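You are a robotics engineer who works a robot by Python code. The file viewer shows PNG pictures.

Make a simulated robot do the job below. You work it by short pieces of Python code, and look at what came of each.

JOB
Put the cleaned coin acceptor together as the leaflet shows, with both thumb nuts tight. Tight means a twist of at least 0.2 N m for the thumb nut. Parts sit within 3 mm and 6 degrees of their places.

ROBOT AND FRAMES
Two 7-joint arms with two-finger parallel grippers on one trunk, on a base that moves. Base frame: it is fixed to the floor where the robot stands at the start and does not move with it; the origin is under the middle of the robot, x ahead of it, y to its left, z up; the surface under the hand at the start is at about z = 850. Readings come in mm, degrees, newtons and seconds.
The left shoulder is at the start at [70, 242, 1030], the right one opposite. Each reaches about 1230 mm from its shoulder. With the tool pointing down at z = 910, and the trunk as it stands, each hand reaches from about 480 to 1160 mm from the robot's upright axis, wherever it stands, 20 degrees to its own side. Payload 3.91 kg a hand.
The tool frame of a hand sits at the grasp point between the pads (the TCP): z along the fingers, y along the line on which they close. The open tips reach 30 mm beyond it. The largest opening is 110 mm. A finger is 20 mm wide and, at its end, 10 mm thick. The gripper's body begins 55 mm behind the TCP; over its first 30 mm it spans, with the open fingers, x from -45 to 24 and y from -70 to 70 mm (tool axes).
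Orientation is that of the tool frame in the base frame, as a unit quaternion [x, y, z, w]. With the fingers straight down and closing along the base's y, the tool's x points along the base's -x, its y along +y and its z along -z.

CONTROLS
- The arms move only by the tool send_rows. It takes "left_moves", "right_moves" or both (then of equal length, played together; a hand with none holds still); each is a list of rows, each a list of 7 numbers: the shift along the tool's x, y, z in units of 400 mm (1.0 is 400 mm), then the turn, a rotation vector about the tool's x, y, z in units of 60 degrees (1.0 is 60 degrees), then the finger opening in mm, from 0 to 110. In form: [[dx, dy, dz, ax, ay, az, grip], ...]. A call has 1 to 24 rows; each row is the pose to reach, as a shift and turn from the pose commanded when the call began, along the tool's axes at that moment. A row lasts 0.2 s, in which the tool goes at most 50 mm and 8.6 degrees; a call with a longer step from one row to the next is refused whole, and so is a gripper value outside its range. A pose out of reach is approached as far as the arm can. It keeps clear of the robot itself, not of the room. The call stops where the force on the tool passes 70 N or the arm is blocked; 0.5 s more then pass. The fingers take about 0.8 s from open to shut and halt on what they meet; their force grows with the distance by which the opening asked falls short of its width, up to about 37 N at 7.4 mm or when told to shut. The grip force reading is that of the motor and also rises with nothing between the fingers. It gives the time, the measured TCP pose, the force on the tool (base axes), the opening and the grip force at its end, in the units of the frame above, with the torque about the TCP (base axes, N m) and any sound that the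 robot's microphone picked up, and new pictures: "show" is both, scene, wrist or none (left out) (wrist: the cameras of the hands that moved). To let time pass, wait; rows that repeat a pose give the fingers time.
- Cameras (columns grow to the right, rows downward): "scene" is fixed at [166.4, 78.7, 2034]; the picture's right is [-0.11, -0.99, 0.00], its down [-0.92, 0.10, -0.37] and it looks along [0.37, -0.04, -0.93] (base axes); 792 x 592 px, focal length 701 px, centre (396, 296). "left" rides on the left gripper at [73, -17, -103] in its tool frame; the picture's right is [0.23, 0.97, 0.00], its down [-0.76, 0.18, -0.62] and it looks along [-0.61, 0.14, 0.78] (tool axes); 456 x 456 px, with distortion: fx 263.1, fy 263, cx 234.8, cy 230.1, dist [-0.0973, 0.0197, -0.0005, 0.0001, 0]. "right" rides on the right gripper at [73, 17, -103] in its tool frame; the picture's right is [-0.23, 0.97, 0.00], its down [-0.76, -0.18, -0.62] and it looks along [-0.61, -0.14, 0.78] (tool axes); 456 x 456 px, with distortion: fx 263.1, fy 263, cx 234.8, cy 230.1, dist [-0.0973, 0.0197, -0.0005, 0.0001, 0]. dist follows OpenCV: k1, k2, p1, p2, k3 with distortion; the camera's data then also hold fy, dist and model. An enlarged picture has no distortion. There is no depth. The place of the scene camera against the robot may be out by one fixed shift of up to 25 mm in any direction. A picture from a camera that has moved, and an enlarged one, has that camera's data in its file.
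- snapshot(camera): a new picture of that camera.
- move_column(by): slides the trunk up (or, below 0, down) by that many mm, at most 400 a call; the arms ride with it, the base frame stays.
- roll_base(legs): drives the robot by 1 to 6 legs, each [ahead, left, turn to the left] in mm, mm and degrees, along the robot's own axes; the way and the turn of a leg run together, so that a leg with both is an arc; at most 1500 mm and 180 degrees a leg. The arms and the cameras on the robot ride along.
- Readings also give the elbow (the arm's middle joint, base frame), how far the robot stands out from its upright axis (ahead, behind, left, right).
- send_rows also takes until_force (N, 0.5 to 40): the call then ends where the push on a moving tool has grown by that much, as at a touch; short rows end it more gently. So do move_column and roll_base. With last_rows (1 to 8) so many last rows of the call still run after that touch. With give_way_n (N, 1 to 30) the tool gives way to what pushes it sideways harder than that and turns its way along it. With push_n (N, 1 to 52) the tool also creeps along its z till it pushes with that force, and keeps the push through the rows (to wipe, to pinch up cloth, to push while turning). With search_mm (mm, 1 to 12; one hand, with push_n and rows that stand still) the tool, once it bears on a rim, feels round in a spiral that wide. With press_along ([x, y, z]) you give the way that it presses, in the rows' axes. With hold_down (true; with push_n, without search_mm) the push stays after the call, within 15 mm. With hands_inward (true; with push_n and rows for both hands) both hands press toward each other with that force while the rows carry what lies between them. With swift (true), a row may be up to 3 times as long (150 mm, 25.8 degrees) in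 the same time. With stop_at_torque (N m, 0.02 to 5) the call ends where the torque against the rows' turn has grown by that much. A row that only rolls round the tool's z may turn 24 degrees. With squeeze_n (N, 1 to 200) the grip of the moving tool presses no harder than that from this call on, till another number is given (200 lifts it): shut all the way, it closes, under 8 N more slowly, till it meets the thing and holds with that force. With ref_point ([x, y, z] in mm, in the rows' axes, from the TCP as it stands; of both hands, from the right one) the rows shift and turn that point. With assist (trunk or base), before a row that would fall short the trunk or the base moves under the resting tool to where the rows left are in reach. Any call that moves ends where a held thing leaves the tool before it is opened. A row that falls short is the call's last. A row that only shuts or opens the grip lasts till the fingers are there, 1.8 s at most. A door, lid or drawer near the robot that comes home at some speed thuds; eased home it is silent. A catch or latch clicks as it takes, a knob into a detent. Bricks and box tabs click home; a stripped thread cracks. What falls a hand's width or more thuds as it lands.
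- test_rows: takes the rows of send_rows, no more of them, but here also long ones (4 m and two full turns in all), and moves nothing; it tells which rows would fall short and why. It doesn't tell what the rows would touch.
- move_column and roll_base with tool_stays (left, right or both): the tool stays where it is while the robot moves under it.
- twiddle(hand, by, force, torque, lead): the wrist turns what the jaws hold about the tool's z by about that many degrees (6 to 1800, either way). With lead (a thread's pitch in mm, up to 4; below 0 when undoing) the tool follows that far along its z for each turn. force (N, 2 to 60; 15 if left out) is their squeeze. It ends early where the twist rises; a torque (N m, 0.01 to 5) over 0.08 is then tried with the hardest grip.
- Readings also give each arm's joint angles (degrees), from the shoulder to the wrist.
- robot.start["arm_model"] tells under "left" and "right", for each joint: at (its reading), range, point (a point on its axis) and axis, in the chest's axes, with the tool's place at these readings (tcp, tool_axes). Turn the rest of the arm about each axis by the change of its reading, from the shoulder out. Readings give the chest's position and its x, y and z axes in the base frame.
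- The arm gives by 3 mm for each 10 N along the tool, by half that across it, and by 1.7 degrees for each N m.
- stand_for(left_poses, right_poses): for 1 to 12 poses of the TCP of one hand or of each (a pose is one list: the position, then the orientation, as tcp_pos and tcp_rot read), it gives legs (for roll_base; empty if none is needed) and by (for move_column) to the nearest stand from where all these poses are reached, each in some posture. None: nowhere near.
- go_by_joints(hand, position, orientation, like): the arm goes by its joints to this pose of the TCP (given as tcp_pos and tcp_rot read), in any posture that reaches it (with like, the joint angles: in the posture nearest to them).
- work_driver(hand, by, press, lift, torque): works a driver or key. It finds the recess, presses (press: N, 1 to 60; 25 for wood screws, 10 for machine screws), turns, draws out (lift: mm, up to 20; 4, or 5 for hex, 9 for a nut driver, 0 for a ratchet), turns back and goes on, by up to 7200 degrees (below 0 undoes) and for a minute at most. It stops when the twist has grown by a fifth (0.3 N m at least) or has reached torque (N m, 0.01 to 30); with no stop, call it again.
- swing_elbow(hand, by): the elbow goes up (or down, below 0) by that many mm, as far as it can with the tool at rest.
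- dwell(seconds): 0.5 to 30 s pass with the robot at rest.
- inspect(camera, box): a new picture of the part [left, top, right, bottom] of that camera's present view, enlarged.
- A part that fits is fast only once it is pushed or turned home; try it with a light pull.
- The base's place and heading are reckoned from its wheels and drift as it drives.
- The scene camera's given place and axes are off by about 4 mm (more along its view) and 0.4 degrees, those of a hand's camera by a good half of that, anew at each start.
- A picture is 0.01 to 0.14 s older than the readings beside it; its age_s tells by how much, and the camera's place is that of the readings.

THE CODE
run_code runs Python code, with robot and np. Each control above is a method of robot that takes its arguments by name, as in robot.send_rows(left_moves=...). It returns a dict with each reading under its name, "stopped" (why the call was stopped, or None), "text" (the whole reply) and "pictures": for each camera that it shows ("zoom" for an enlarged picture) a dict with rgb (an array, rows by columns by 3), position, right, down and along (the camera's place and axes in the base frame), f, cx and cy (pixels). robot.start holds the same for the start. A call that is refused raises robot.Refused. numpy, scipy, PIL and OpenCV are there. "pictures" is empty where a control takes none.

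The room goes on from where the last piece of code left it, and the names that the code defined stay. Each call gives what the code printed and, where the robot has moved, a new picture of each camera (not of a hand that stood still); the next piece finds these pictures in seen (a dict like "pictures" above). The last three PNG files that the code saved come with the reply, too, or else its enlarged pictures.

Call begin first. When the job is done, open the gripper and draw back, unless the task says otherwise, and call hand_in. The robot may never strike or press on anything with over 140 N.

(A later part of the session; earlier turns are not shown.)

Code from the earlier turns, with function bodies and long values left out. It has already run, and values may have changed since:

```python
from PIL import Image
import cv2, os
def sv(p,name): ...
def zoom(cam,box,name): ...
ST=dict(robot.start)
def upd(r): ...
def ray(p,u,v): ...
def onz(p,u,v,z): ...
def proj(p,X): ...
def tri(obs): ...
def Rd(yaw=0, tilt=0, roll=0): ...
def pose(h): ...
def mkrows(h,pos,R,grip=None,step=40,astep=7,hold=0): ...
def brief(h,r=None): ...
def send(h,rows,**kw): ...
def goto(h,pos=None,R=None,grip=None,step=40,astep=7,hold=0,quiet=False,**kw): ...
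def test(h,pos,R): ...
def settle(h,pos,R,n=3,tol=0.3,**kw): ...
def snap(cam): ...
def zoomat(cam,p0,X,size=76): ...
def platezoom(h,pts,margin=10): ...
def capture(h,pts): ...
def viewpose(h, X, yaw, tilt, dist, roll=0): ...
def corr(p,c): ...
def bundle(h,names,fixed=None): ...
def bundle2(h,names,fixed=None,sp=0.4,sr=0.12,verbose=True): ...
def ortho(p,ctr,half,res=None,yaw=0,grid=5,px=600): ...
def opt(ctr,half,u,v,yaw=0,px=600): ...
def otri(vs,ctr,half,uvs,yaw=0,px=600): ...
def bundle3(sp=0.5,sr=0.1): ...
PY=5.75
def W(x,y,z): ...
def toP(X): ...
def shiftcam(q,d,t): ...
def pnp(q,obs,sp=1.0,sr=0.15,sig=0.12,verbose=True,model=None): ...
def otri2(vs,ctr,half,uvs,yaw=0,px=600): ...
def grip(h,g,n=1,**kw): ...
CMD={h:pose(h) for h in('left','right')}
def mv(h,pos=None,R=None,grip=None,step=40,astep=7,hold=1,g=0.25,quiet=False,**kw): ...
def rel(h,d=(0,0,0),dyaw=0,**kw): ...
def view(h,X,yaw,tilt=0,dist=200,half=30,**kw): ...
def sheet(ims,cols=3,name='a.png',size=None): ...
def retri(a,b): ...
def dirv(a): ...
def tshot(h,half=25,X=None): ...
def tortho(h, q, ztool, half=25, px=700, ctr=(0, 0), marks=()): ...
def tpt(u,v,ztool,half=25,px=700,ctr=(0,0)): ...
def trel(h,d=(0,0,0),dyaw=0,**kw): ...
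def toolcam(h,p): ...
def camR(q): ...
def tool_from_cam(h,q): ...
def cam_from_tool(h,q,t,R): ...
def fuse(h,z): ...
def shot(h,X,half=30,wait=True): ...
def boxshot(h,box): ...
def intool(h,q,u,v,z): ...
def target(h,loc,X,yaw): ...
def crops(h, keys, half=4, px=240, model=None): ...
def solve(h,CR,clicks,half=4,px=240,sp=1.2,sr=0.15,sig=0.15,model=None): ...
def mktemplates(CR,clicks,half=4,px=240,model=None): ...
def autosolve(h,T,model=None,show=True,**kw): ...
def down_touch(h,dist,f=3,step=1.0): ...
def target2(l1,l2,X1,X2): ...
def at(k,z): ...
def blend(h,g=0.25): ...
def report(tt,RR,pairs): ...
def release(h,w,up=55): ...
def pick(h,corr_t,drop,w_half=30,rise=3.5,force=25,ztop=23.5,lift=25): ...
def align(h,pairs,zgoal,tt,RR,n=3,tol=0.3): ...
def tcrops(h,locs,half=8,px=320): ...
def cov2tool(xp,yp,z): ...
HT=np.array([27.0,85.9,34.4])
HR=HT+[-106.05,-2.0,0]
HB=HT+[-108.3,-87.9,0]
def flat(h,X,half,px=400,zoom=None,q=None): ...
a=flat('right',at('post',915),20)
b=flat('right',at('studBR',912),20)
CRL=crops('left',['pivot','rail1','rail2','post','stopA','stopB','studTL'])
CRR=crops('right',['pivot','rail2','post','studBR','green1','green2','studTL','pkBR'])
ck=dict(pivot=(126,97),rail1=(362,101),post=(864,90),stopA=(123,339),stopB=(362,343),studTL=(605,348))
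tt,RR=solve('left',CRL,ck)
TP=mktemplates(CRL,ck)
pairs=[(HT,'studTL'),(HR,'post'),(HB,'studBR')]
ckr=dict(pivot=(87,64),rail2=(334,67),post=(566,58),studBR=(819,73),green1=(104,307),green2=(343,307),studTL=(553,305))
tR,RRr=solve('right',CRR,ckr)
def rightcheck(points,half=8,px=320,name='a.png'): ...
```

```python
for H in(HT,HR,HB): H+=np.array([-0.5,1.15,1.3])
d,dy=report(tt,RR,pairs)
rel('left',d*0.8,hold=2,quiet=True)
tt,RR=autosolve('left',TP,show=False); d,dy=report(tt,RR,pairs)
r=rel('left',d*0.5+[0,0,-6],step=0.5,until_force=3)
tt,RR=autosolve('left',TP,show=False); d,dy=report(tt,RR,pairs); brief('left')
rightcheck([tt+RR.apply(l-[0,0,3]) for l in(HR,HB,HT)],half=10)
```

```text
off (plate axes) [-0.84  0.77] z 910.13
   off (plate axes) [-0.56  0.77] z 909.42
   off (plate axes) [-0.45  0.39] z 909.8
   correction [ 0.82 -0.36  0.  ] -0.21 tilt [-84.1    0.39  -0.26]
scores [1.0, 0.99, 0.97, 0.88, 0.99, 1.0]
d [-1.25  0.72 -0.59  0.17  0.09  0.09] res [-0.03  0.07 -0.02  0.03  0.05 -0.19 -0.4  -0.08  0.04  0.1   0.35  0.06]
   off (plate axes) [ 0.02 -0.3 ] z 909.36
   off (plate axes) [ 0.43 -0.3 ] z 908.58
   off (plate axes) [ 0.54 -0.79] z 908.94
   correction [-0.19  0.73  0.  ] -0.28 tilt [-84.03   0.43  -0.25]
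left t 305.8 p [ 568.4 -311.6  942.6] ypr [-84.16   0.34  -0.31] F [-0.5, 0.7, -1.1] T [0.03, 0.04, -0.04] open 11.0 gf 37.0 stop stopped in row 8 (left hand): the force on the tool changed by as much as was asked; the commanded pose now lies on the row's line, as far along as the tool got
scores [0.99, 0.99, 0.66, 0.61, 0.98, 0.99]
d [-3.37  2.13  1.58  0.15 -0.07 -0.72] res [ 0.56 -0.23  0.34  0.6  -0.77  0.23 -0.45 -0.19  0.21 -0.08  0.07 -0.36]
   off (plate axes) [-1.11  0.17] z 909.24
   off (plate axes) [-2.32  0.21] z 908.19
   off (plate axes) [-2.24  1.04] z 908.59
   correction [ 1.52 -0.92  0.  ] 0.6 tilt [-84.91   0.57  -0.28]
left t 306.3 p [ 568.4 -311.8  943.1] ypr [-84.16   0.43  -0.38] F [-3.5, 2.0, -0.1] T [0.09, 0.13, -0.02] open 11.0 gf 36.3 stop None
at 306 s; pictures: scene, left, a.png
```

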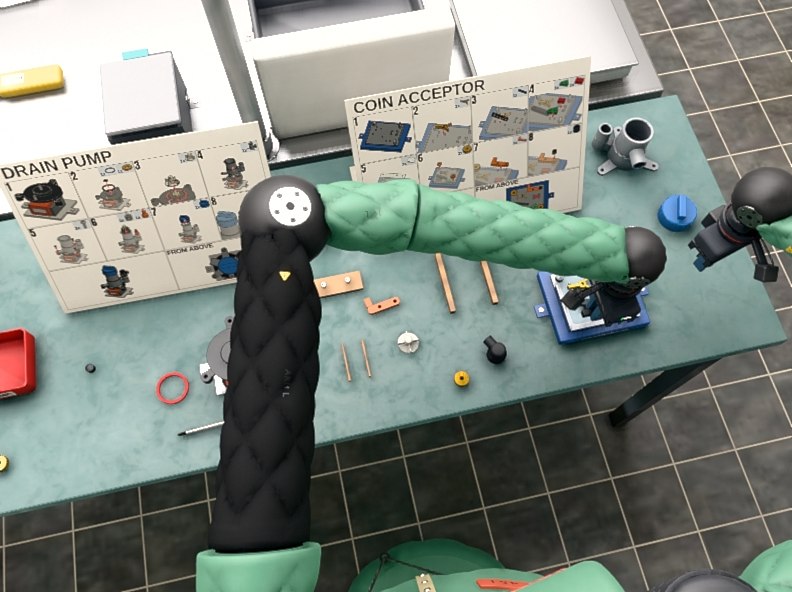

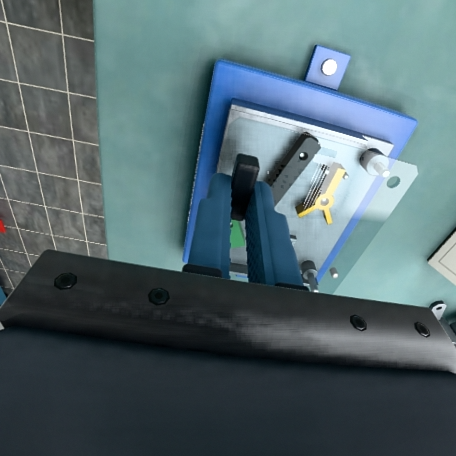

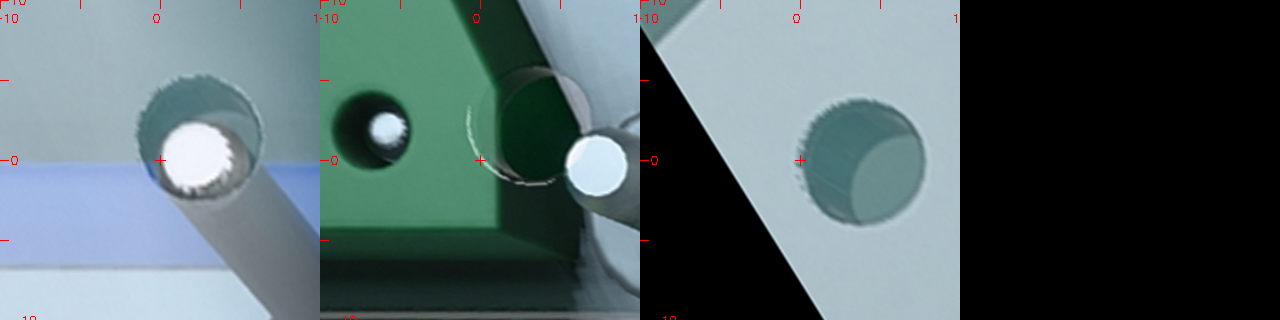

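```python
TP.pop('post'); TP.pop('stopA')
rel('left',[-1.2,0.7,0],hold=2)
tt,RR=autosolve('left',TP,show=False); d,dy=report(tt,RR,pairs); brief('left')
def rc(tt,RR):
    rightcheck([at(k,(tt+RR.apply(l-[0,0,3]))[2]) for l,k in((HR,'post'),(HB,'studBR'),(HT,'studTL'))],half=10)
rc(tt,RR)
```

```text
left t 307.1 p [ 565.2 -309.2  942.7] ypr [-84.16   0.26  -0.23] F [0.5, 0.5, -0.2] T [0.01, 0.04, -0.03] open 11.0 gf 37.3 stop None
scores [0.99, 0.99, 0.99, 0.98]
d [-0.38 -0.01  0.19  0.03  0.03  0.  ] res [-0.11 -0.13  0.01  0.1  -0.01  0.05  0.1  -0.02]
   off (plate axes) [-1.21  0.45] z 907.15
   off (plate axes) [-1.    0.44] z 906.57
   off (plate axes) [-0.89  0.12] z 906.94
   correction [ 1.18 -0.05  0.  ] -0.17 tilt [-84.14   0.32  -0.26]
left t 307.6 p [ 565.4 -309.   943. ] ypr [-84.16   0.26  -0.23] F [-0.6, 0.1, -1.0] T [0.02, 0.02, 0.02] open 11.0 gf 36.7 stop None
at 308 s; pictures: scene, a.png
```

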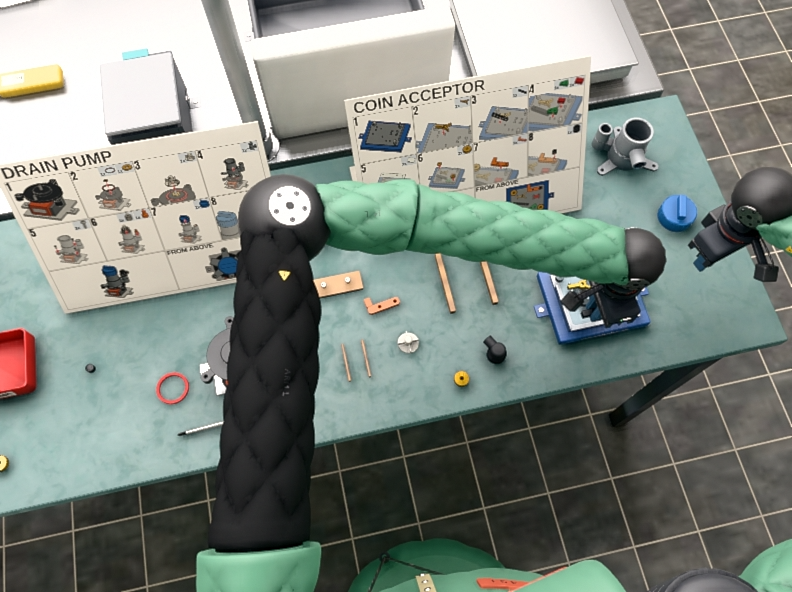

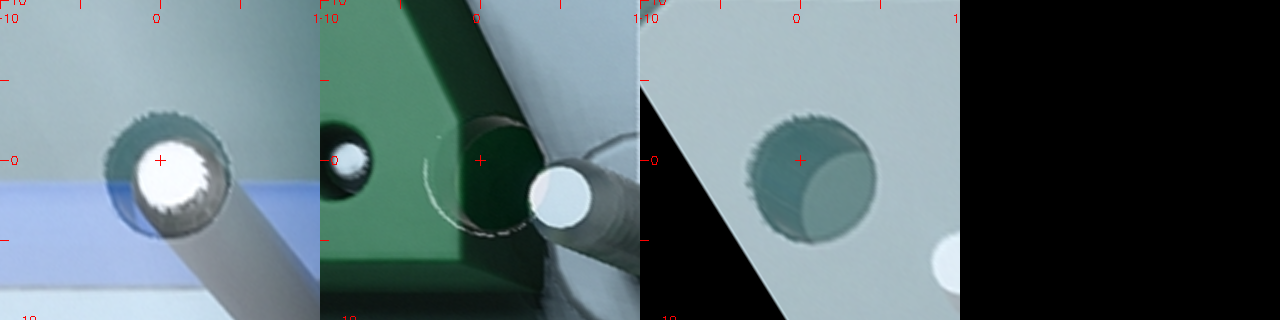

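```python
rel('left',[0.6,0,-1],step=0.4,until_force=5,quiet=True,hold=0)
r=rel('left',[0,0,-9.5],step=0.5,until_force=5)
tt,RR=autosolve('left',TP,show=False); d,dy=report(tt,RR,pairs); brief('left')
rc(tt,RR)
```

```text
left t 312.7 p [ 565.8 -309.1  933.9] ypr [-84.16   0.26  -0.23] F [-0.5, 0.4, -0.3] T [0.03, 0.03, -0.04] open 11.0 gf 36.7 stop None
scores [0.98, 0.99, 0.96, 0.98]
d [-1.26  0.5  -0.24  0.05  0.05  0.  ] res [-0.15 -0.19 -0.01  0.11  0.02  0.09  0.12 -0.02]
   off (plate axes) [-0.7   0.48] z 897.24
   off (plate axes) [-0.4   0.48] z 896.71
   off (plate axes) [-0.29  0.08] z 897.08
   correction [ 0.65 -0.07 -0.  ] -0.22 tilt [-84.09   0.29  -0.25]
left t 313.2 p [ 565.9 -309.2  933.9] ypr [-84.16   0.26  -0.23] F [-0.4, 0.6, -1.7] T [0.03, -0.01, 0.02] open 11.0 gf 37.0 stop None
at 313 s; pictures: scene, left, a.png
```

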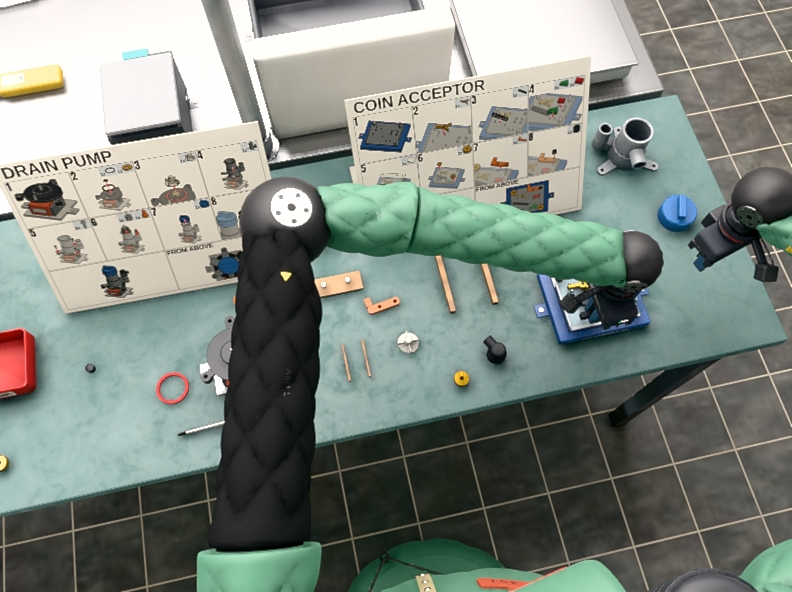

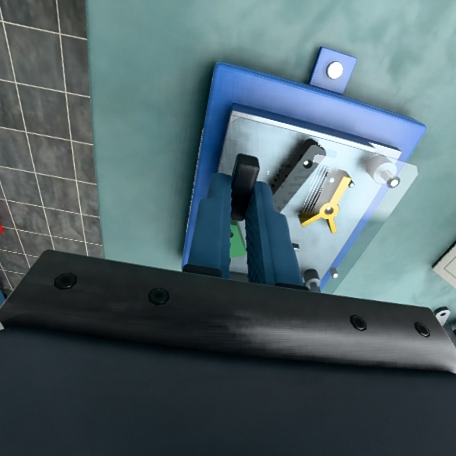

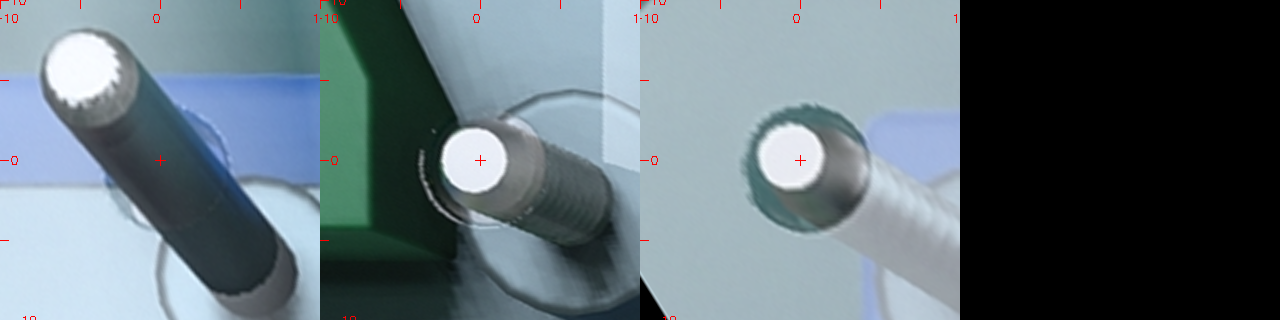

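```python
r=rel('left',[0.2,0,-11.5],step=0.5,until_force=4)
tt,RR=autosolve('left',TP,show=False); d,dy=report(tt,RR,pairs); brief('left')
rc(tt,RR)
```

```text
left t 318.1 p [ 566.9 -309.9  925.2] ypr [-84.16   0.01  -0.16] F [-0.5, 0.2, -0.3] T [-0.05, -0.01, -0.07] open 11.0 gf 37.3 stop stopped in row 22 (left hand): the force on the tool changed by as much as was asked; the commanded pose now lies on the row's line, as far along as the tool got
scores [0.97, 0.99, 0.95, 0.92]
d [-0.96  0.71 -0.04  0.07  0.03 -0.  ] res [-0.14 -0.21 -0.03  0.1   0.04  0.08  0.12  0.02]
   off (plate axes) [0.13 0.16] z 889.13
   off (plate axes) [0.25 0.16] z 888.91
   off (plate axes) [ 0.35 -0.09] z 889.2
   correction [-0.15  0.03  0.  ] -0.12 tilt [-84.18   0.12  -0.2 ]
left t 318.6 p [ 566.9 -309.9  925.2] ypr [-84.16   0.01  -0.16] F [0.1, -0.6, -0.5] T [-0.03, -0.01, -0.04] open 11.0 gf 37.1 stop None
at 319 s; pictures: scene, left, a.png
```

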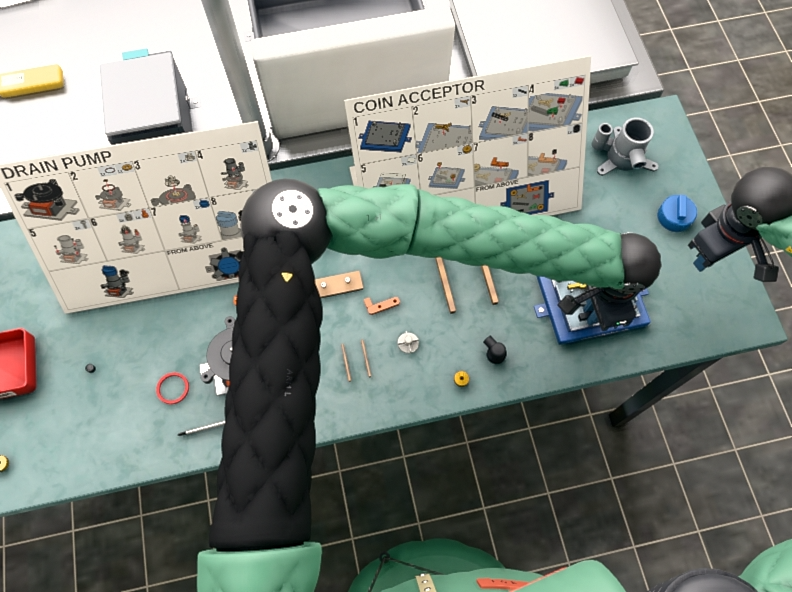

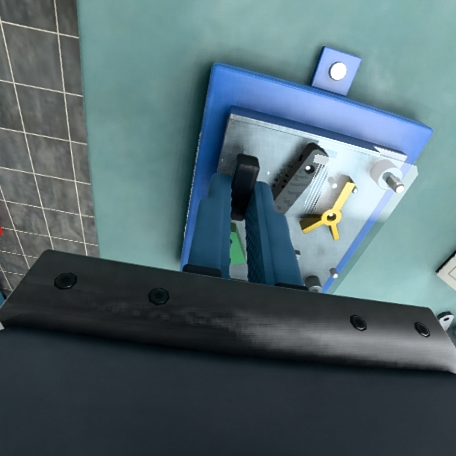

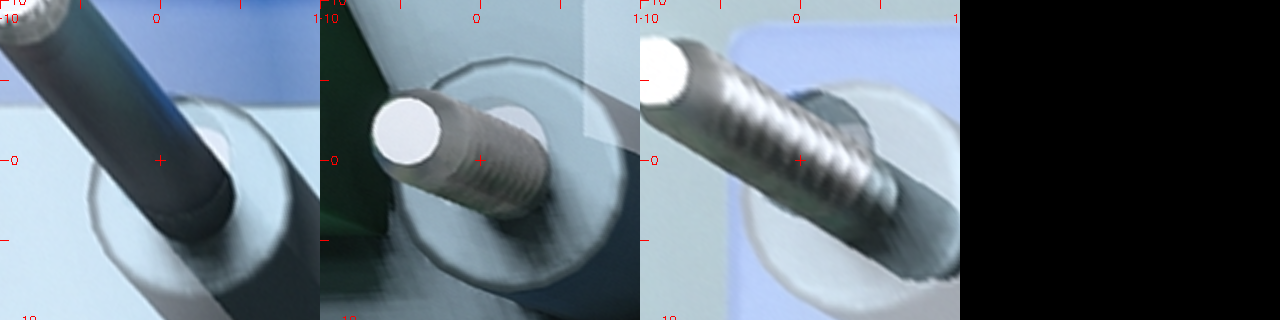

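```python
release('left',19,up=70)
rc(tt,RR); os.replace('a.png','c.png')
mv('right',[560,-620,1100],Rd(8),step=30)
Xn=np.array([490,-70,859.])
mv('left',[500,-120,1020],Rd(-40),grip=60)
v1=view('left',Xn,-40,0,240,half=28)
v2=view('left',Xn,40,0,240,half=28)
sheet([ortho(v1,Xn,25),ortho(v2,Xn,25)],2)
```

```text
left t 319.8 p [ 565.6 -308.9  925.4] ypr [-84.16   0.18  -0.32] F [0.1, 0.3, 0.8] T [-0.02, 0.0, -0.01] open 18.7 gf 0.1 stop None
left t 322.4 p [ 565.5 -308.7  993.7] ypr [-84.16   0.17  -0.15] F [-1.3, -1.1, -0.5] T [-0.02, 0.01, -0.03] open 18.7 gf 0.1 stop None
right t 324.2 p [ 558.9 -619.1 1101.8] ypr [8.15 0.11 0.12] F [-1.0, -0.2, -0.2] T [0.03, -0.01, -0.03] open 7.2 gf 0.0 stop None
left t 326.4 p [ 500.2 -118.6 1019.9] ypr [-39.88   0.     0.  ] F [-0.2, -0.1, -1.0] T [0.0, 0.01, -0.03] open 60.2 gf 0.0 stop None
left t 327.8 p [450.4 -61.3 970.1] ypr [-39.99  -0.04  -0.11] F [0.0, 0.8, -0.2] T [0.0, 0.01, -0.02] open 60.2 gf 0.1 stop None
left t 331.3 p [ 473.7 -106.1  965.8] ypr [39.77  0.15 -0.07] F [-0.6, 0.0, 0.2] T [-0.02, -0.02, 0.0] open 60.2 gf 0.0 stop None
at 332 s; pictures: scene, right, left, c.png, a.png
```

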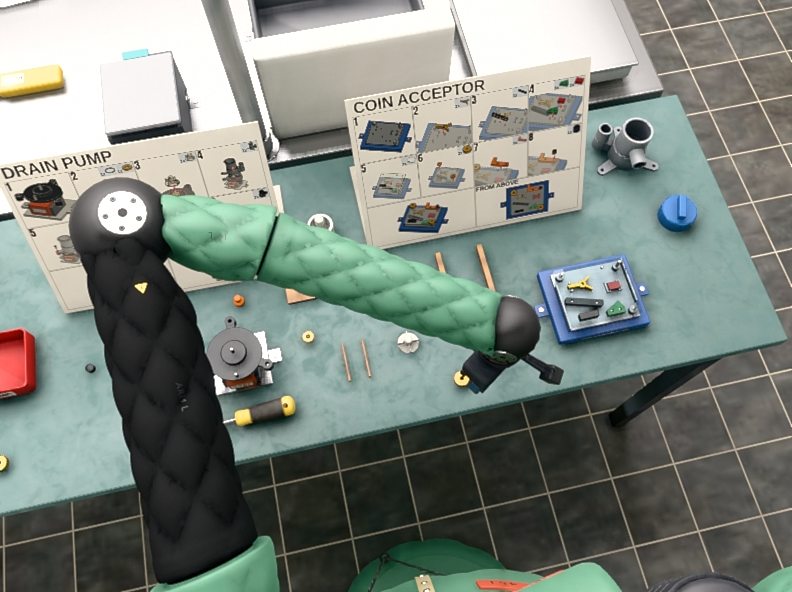

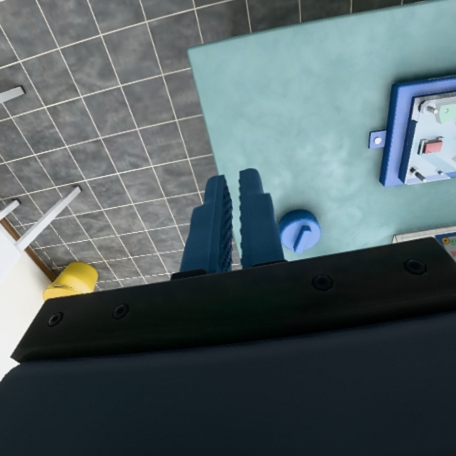

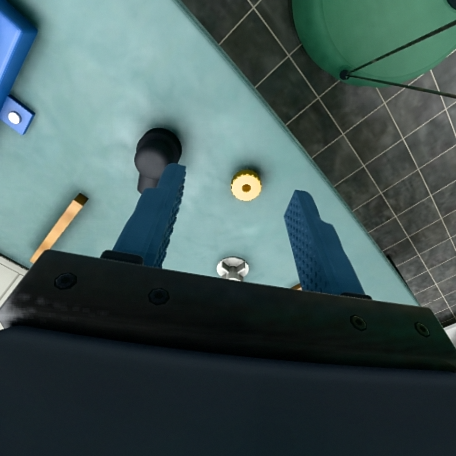

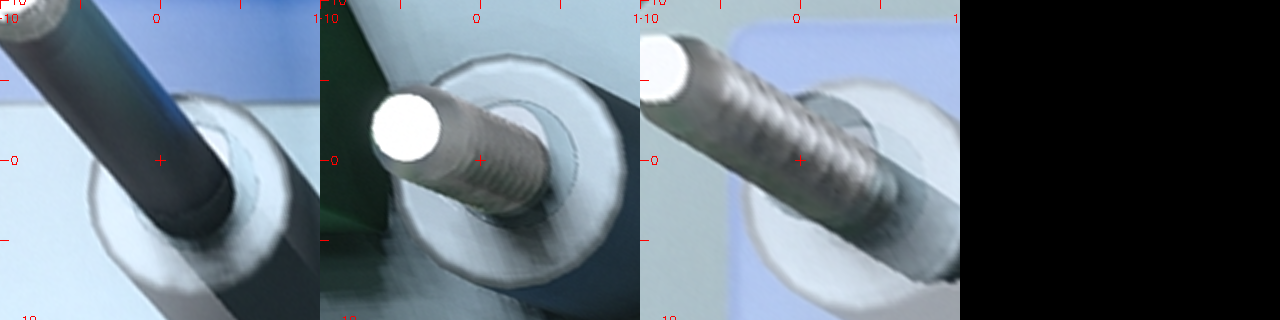

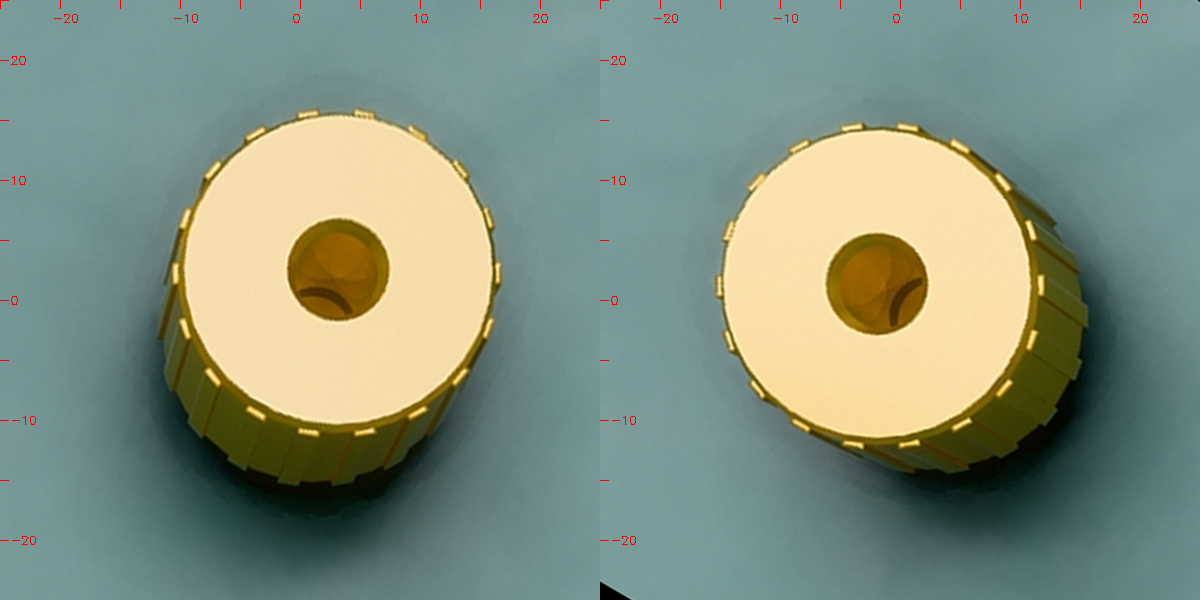

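```python
X,e=otri2([v1,v2],Xn,25,[(338,269),(877,284)]); print(X,e)
print(otri2([v1,v2],Xn,25,[(308,433),(853,445)]),otri2([v1,v2],Xn,25,[(289,485),(904,473)]))
Xn=X.copy()
mv('left',[Xn[0],Xn[1],940],Rd(40),grip=42)
mv('left',[Xn[0],Xn[1],901],Rd(40),step=10)
ims=[];QS=[]
for yw in(40,-20,-80,-140):
    if yw!=40:
        d=pose('left'); r=send('left',[[0,0,0,0,0,i*15/60,42] for i in range(1,5)]+[[0,0,0,0,0,1,42]]); CMD['left']=(CMD['left'][0],Rd(yw))
    q=tshot('left',30); brief('left'); print(ST['left_joint angles']); QS.append(q)
    ims.append(tortho('left',q,q['tcp'][0][2]-Xn[2],18,450))
sheet(ims,4)
```

```text
[488.96 -71.67 866.12] [0.18 0.18]
(array([476.14, -69.39, 865.37]), array([0.23, 0.23])) (array([475.77, -69.48, 856.85]), array([0.26, 0.26]))
left t 332.9 p [487.2 -70.  937.7] ypr [39.62  0.07  0.15] F [-0.3, -0.7, 0.3] T [0.01, -0.01, -0.01] open 42.5 gf 0.1 stop None
left t 334.1 p [488.8 -70.9 901.1] ypr [40.13  0.03  0.25] F [0.8, 0.8, -0.5] T [-0.05, -0.03, 0.01] open 42.5 gf 0.0 stop None
left t 334.6 p [488.8 -70.8 901.1] ypr [40.13  0.03  0.25] F [0.7, 0.1, -0.6] T [0.01, 0.01, 0.0] open 42.5 gf 0.0 stop None
[101.5, 18.8, -113.6, 128.1, 86.2, -67.7, 147.9]
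left t 337.1 p [489.2 -71.5 900. ] ypr [-20.04   0.04   0.23] F [0.1, -0.1, 0.6] T [-0.01, -0.01, -0.01] open 42.5 gf 0.1 stop None
[102.8, 18.1, -114.7, 127.9, 86.6, -66.4, 88.1]
left t 339.8 p [489.2 -72.8 901.7] ypr [-79.93   0.25  -0.06] F [-0.1, -0.8, 0.3] T [0.03, 0.01, -0.01] open 42.5 gf 0.1 stop None
[103.5, 17.8, -115.3, 127.8, 87.2, -65.7, 28.0]
left t 341.8 p [489.8 -71.1 900.1] ypr [-140.01    0.19   -0.18] F [-1.2, 0.7, -0.7] T [0.01, -0.01, 0.01] open 42.5 gf 0.0 stop None
[104.4, 17.4, -116.0, 127.9, 87.5, -64.7, -32.1]
at 342 s; pictures: scene, left, a.png
```

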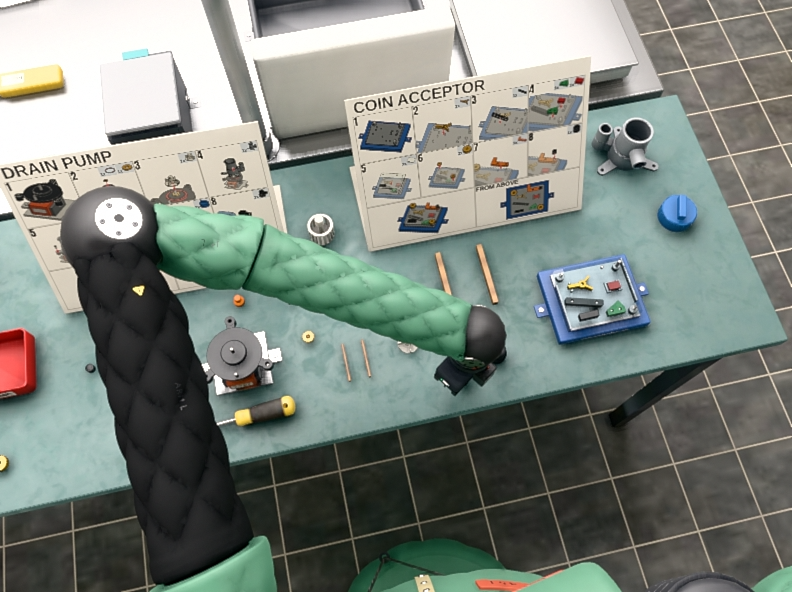

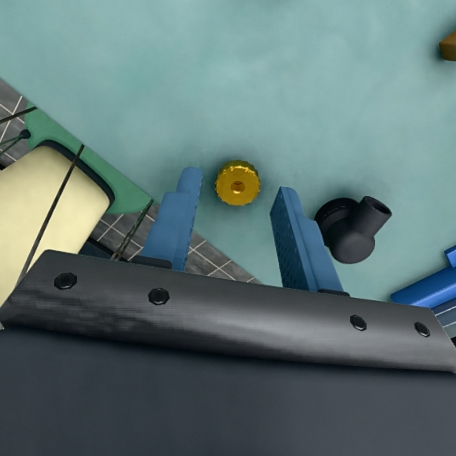

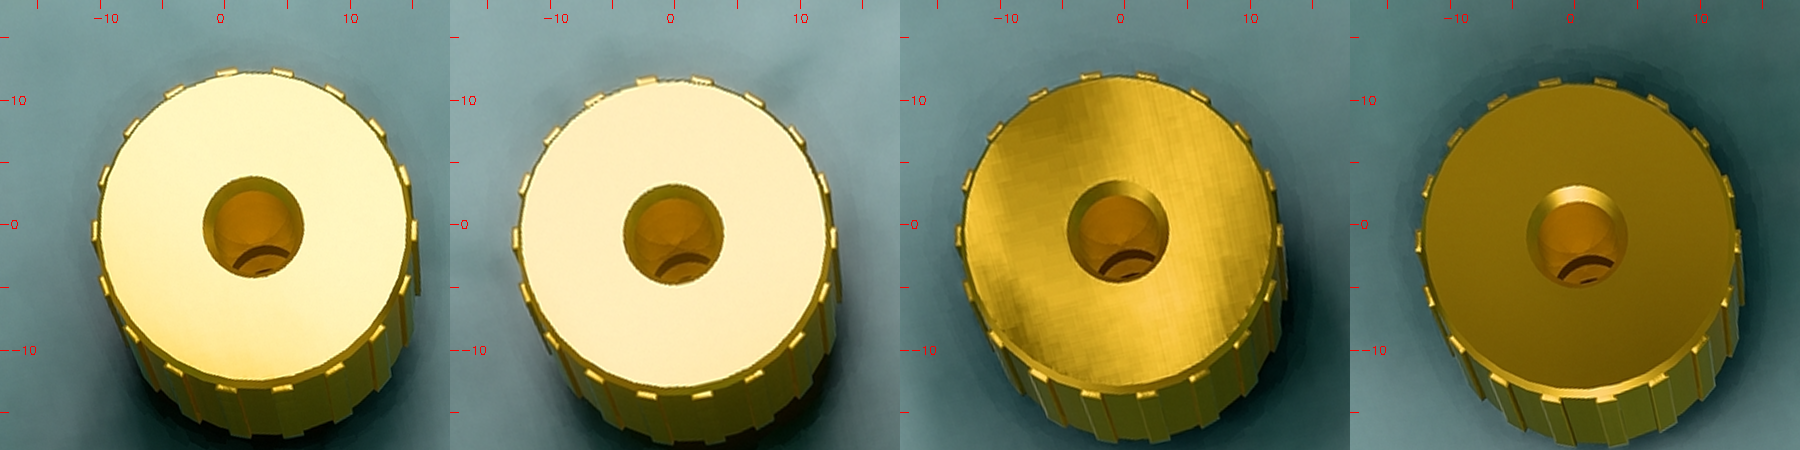

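```python
mv('left',[Xn[0],Xn[1],980],Rd(-140),step=20)
mv('left',[Xn[0]-20,Xn[1],990],Rd(-10),grip=60)
pos,R=viewpose('left',[Xn[0],Xn[1],858],-10,-38,230); print(pos); test('left',pos,R)
```

```text
left t 342.9 p [488.3 -72.5 980.8] ypr [-140.01    0.25   -0.03] F [-0.9, -0.1, -1.0] T [0.01, -0.01, -0.01] open 42.5 gf 0.1 stop None
left t 347.3 p [468.6 -71.5 989. ] ypr [-9.87  0.    0.  ] F [0.1, -0.8, -0.3] T [0.0, -0.01, 0.01] open 60.6 gf 0.1 stop None
[401.73 -72.94 917.13]
left hand would fall short: row 2 (row 2: joint 4 at its end (1 is at the shoulder); short by 8.0 mm and 3.0 degrees; the last pose is in reach with the trunk moved by 50.0 mm; with assist the robot looks for a place from which the rows are in reach)
at 347 s; pictures: scene, left
```

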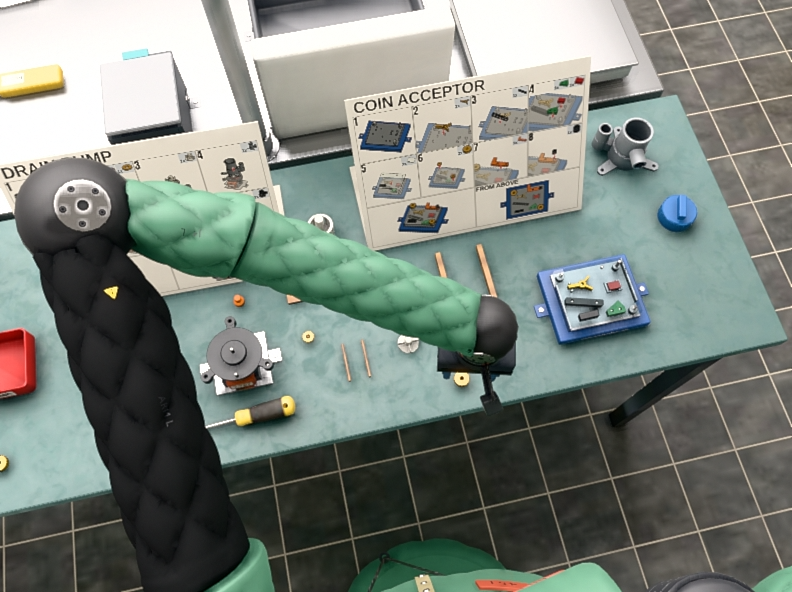

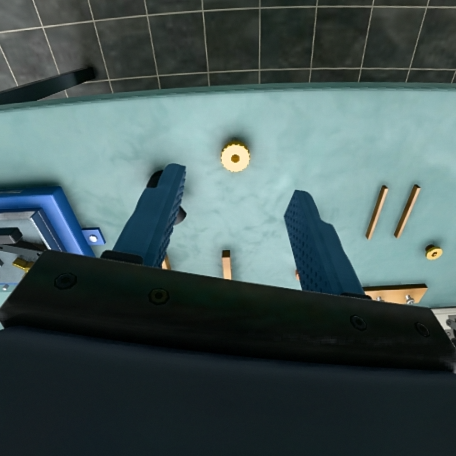

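```python
pos,R=viewpose('left',[Xn[0],Xn[1],858],-85,-38,300); print(pos); test('left',pos,R)
mv('left',[pos[0],pos[1],1000],Rd(-85,-10),grip=50)
mv('left',pos,R,step=15)
q=shot('left',[Xn[0],Xn[1],858],20)
Image.fromarray(q['rgb'][::-1,::-1]).resize((800,800),Image.LANCZOS).save('a.png')
print(q['position'])
```

```text
[449.55  74.02 946.15]
left hand would fall short: row 4, 5 (row 4: joint 4 at its end (1 is at the shoulder); short by 27.0 mm and 14.0 degrees; the last pose is in reach with the trunk moved by 50.0 mm; with assist the robot looks for a place from which the rows are in reach)
left t 349.9 p [ 449.1   76.5 1000.1] ypr [-84.87 -10.15  -0.05] F [-0.1, -0.7, -0.2] T [0.01, 0.04, 0.01] open 50.3 gf 0.2 stop None
  >> left hand out of reach, approached as far as the arm can: row 1 (row 1: joint 4 at its end (1 is at the shoulder); short by 5.0 mm and 3.0 degrees)
  large tracking error [ 0.95  0.18 45.65] [23.93  2.25 -0.42]
left t 350.7 p [450.5  74.2 991.8] ypr [-85.32 -13.97  -0.25] F [-0.5, 0.4, 0.5] T [-0.01, -0.02, 0.0] open 50.3 gf 0.1 stop None
[ 424.29  168.47 1070.86]
at 351 s; pictures: scene, left, a.png
```

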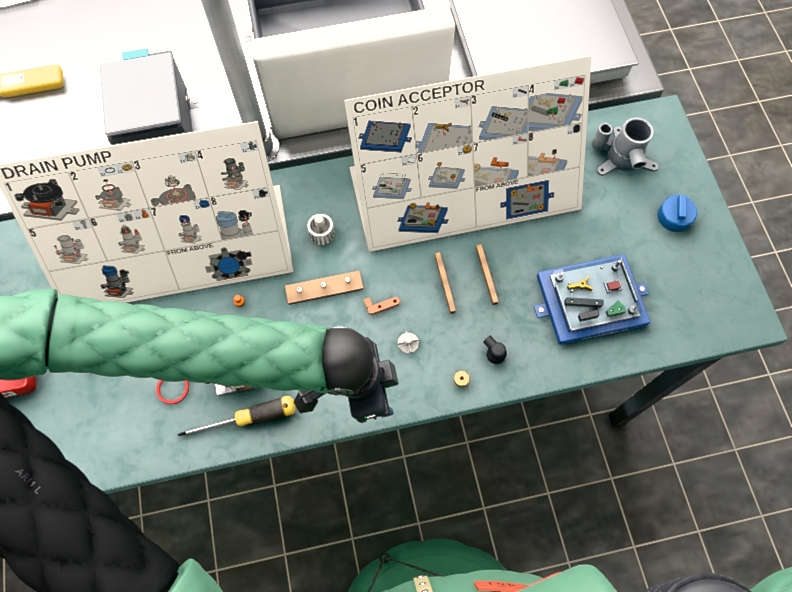

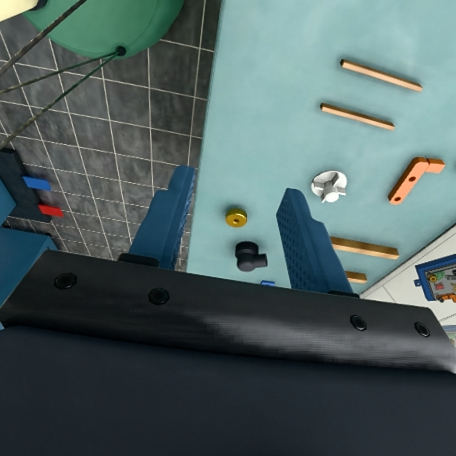

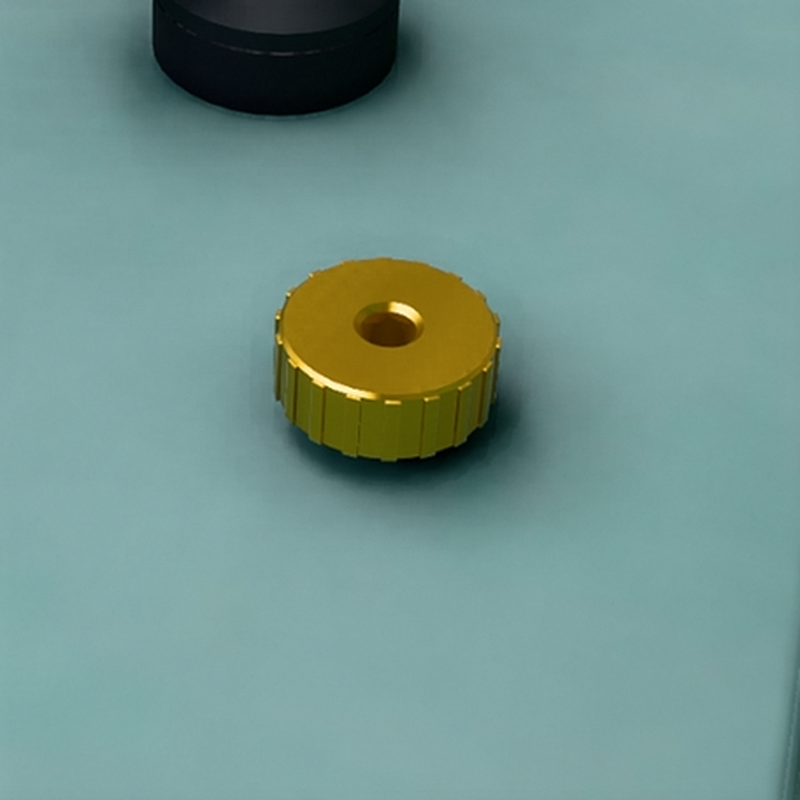

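```python
mv('left',[480,-50,1000],Rd(-30))
mv('left',[Xn[0],Xn[1],950],Rd(30),grip=42)
mv('left',[Xn[0],Xn[1],902],Rd(30),step=10)
q=tshot('left',30); Image.fromarray(tortho('left',q,q['tcp'][0][2]-865.5,18,450)).save('a.png'); print(q['tcp'][0])
```

```text
left t 353.7 p [ 480.   -49.1 1000.4] ypr [-29.66  -0.09  -0.33] F [0.7, -0.3, 0.2] T [-0.02, 0.0, 0.0] open 50.3 gf 0.1 stop None
left t 356.0 p [490.6 -71.4 948.9] ypr [29.91 -0.03  0.11] F [-0.6, 0.0, -0.5] T [-0.01, -0.01, -0.01] open 42.5 gf 0.1 stop None
left t 357.4 p [489.5 -72.6 902.8] ypr [30.38 -0.22 -0.06] F [0.5, 0.0, -0.2] T [0.0, -0.01, 0.02] open 42.5 gf 0.1 stop None
[488.83 -73.09 903.34]
at 358 s; pictures: scene, left, a.png
```

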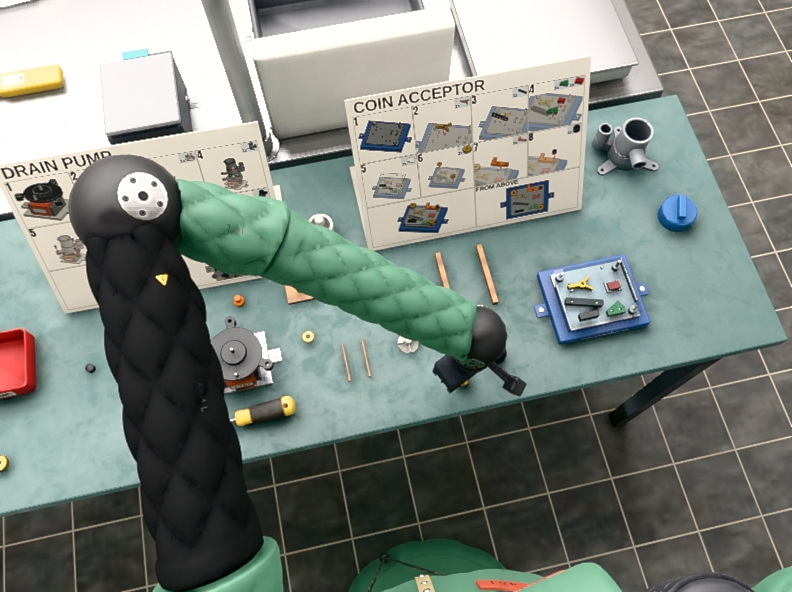

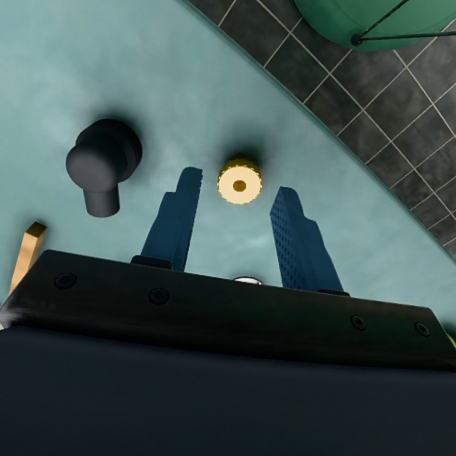

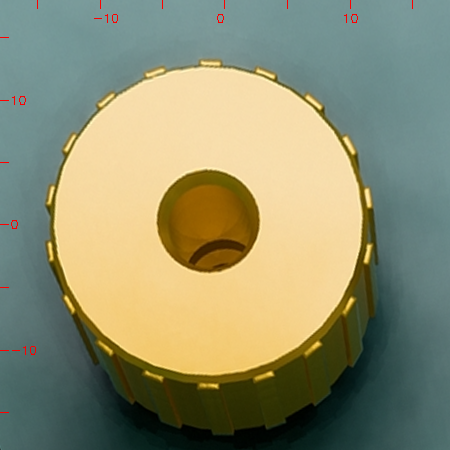

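```python
trel('left',[0,0.9,16],step=6)
r=down_touch('left',12); z0=pose('left')[0][2]
rel('left',[0,0,6],step=2,hold=2)
q=tshot('left',30); zt=pose('left')[0][2]-z0+30-15.5; print(zt)
Image.fromarray(tortho('left',q,zt,24,600)).save('a.png')
```

```text
left t 358.9 p [490.7 -73.5 886.9] ypr [30.38 -0.22 -0.06] F [-0.3, -0.4, -0.2] T [-0.04, 0.02, 0.03] open 42.5 gf 0.1 stop None
left t 361.1 p [490.  -71.1 880. ] ypr [30.38 -0.08 -0.14] F [-1.0, 0.2, 0.3] T [-0.02, 0.06, 0.02] open 42.1 gf 0.2 stop stopped in row 9 (left hand): the force on the tool changed by as much as was asked; the commanded pose now lies on the row's line, as far along as the tool got
left t 362.2 p [490.1 -72.3 886.8] ypr [30.38 -0.22 -0.06] F [0.1, 0.2, -0.2] T [0.0, -0.03, 0.0] open 42.6 gf 0.0 stop None
21.299999999999955
at 363 s; pictures: scene, left, a.png
```

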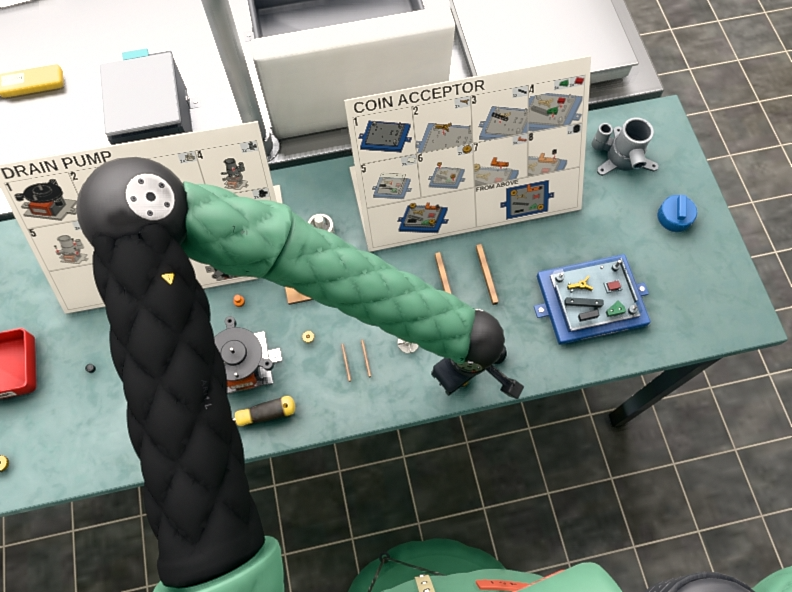

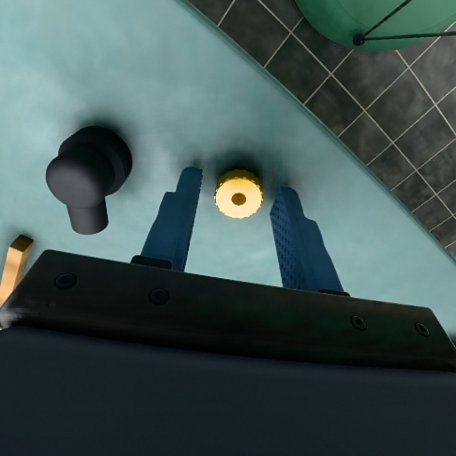

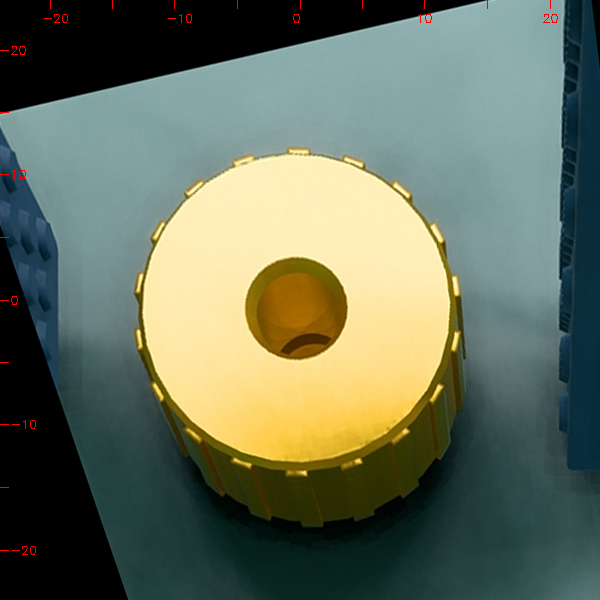

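```python
trel('left',[0.6,0,0],hold=2,quiet=True)
grip('left',0,n=3,squeeze_n=30); brief('left')
q=tshot('left',30); zt=pose('left')[0][2]-z0+30-15.5; print(zt); a=tortho('left',q,21.0,24,600)
rel('left',[0,0,30],step=10)
q=tshot('left',30); b=tortho('left',q,21.0,24,600)
sheet([a,b],2)
```

```text
left t 364.8 p [488.5 -71.  886.4] ypr [30.38  0.03 -0.11] F [-0.3, -0.3, 1.5] T [-0.01, 0.02, -0.03] open 23.2 gf 28.8 stop None
20.899999999999977
left t 366.3 p [487.1 -70.8 916.3] ypr [30.38  0.03 -0.11] F [-1.5, -0.2, 0.0] T [-0.01, 0.03, -0.01] open 23.2 gf 28.9 stop None
at 367 s; pictures: scene, left, a.png
```

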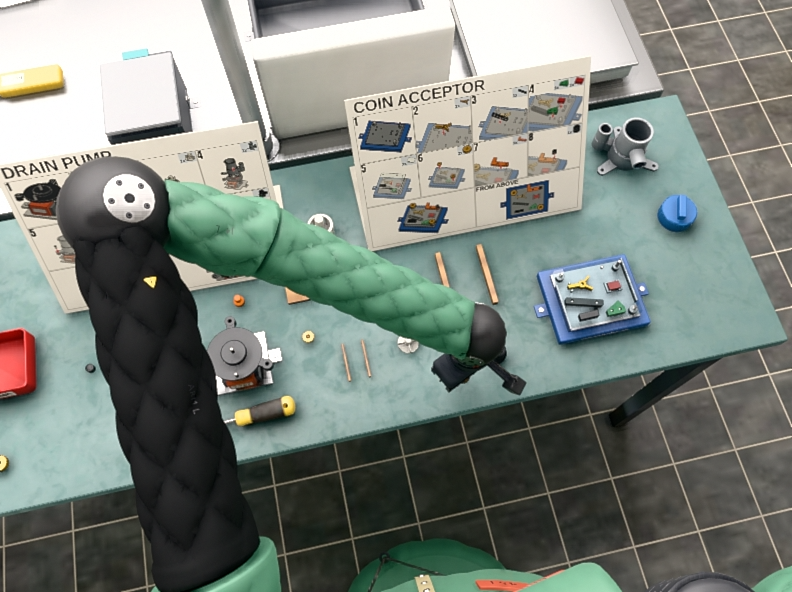

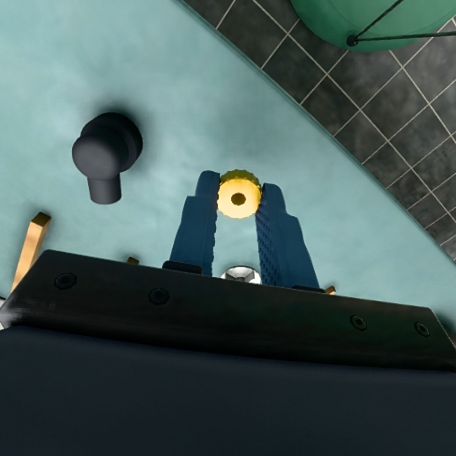

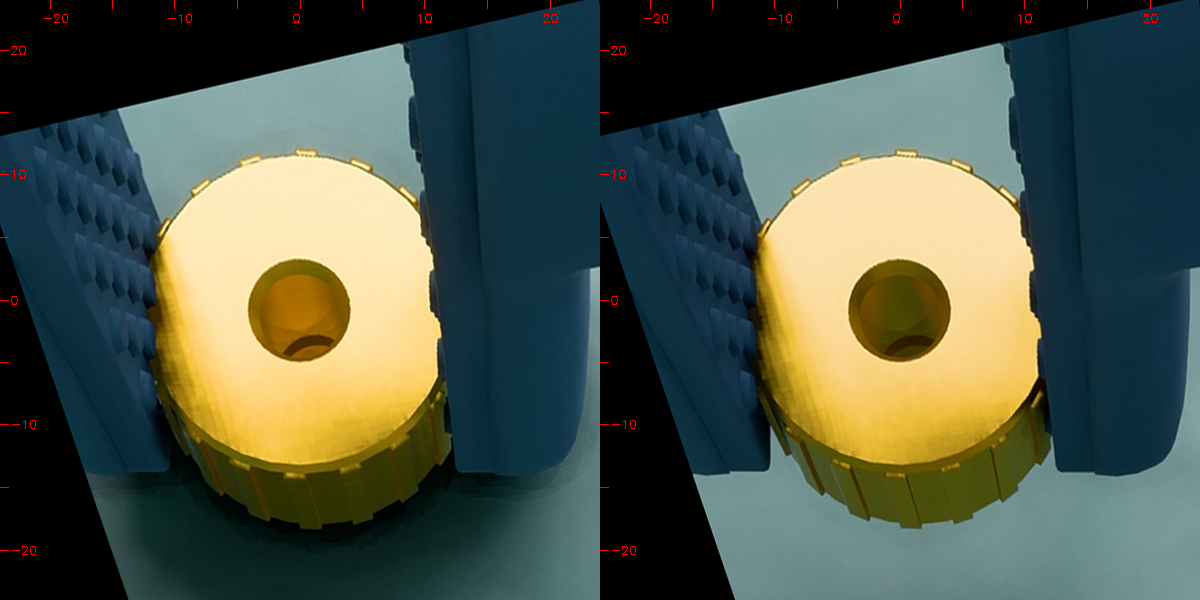

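```python
HN=np.array([0.2,0.25,36.4])
pos,R=target('left',HN,at('studBR',906),40); print(pos)
mv('left',[490,-72,1000],Rd(35))
mv('left',[pos[0],pos[1],1000],R)
mv('left',pos+[0,0,15],R,step=20)
mv('left',pos,R,step=4,until_force=4); print(ST['left_joint angles'])
CR=crops('left',['pivot','rail1','rail2','post','stopA','stopB','studTL','green1','green2'])
```

```text
[ 572.62 -390.84  942.4 ]
left t 368.1 p [490.3 -73.7 999.6] ypr [34.91 -0.03  0.11] F [0.1, -0.2, 0.6] T [0.01, 0.03, 0.05] open 23.2 gf 28.6 stop None
left t 370.6 p [ 571.5 -390.   999. ] ypr [39.62  0.25 -0.03] F [-0.5, -0.4, 0.1] T [-0.01, 0.02, 0.02] open 23.2 gf 28.5 stop None
left t 371.8 p [ 570.9 -391.3  957.4] ypr [39.62  0.25 -0.03] F [0.0, 0.7, -0.5] T [0.04, -0.03, -0.02] open 23.2 gf 28.2 stop None
left t 372.9 p [ 571.2 -391.   943.4] ypr [40.24 -0.14 -0.29] F [-0.2, -0.5, -0.4] T [0.0, -0.03, -0.01] open 23.2 gf 28.1 stop None
[109.0, -14.5, -113.1, 88.5, 110.4, -63.5, 134.8]
at 373 s; pictures: scene, left, a.png
```

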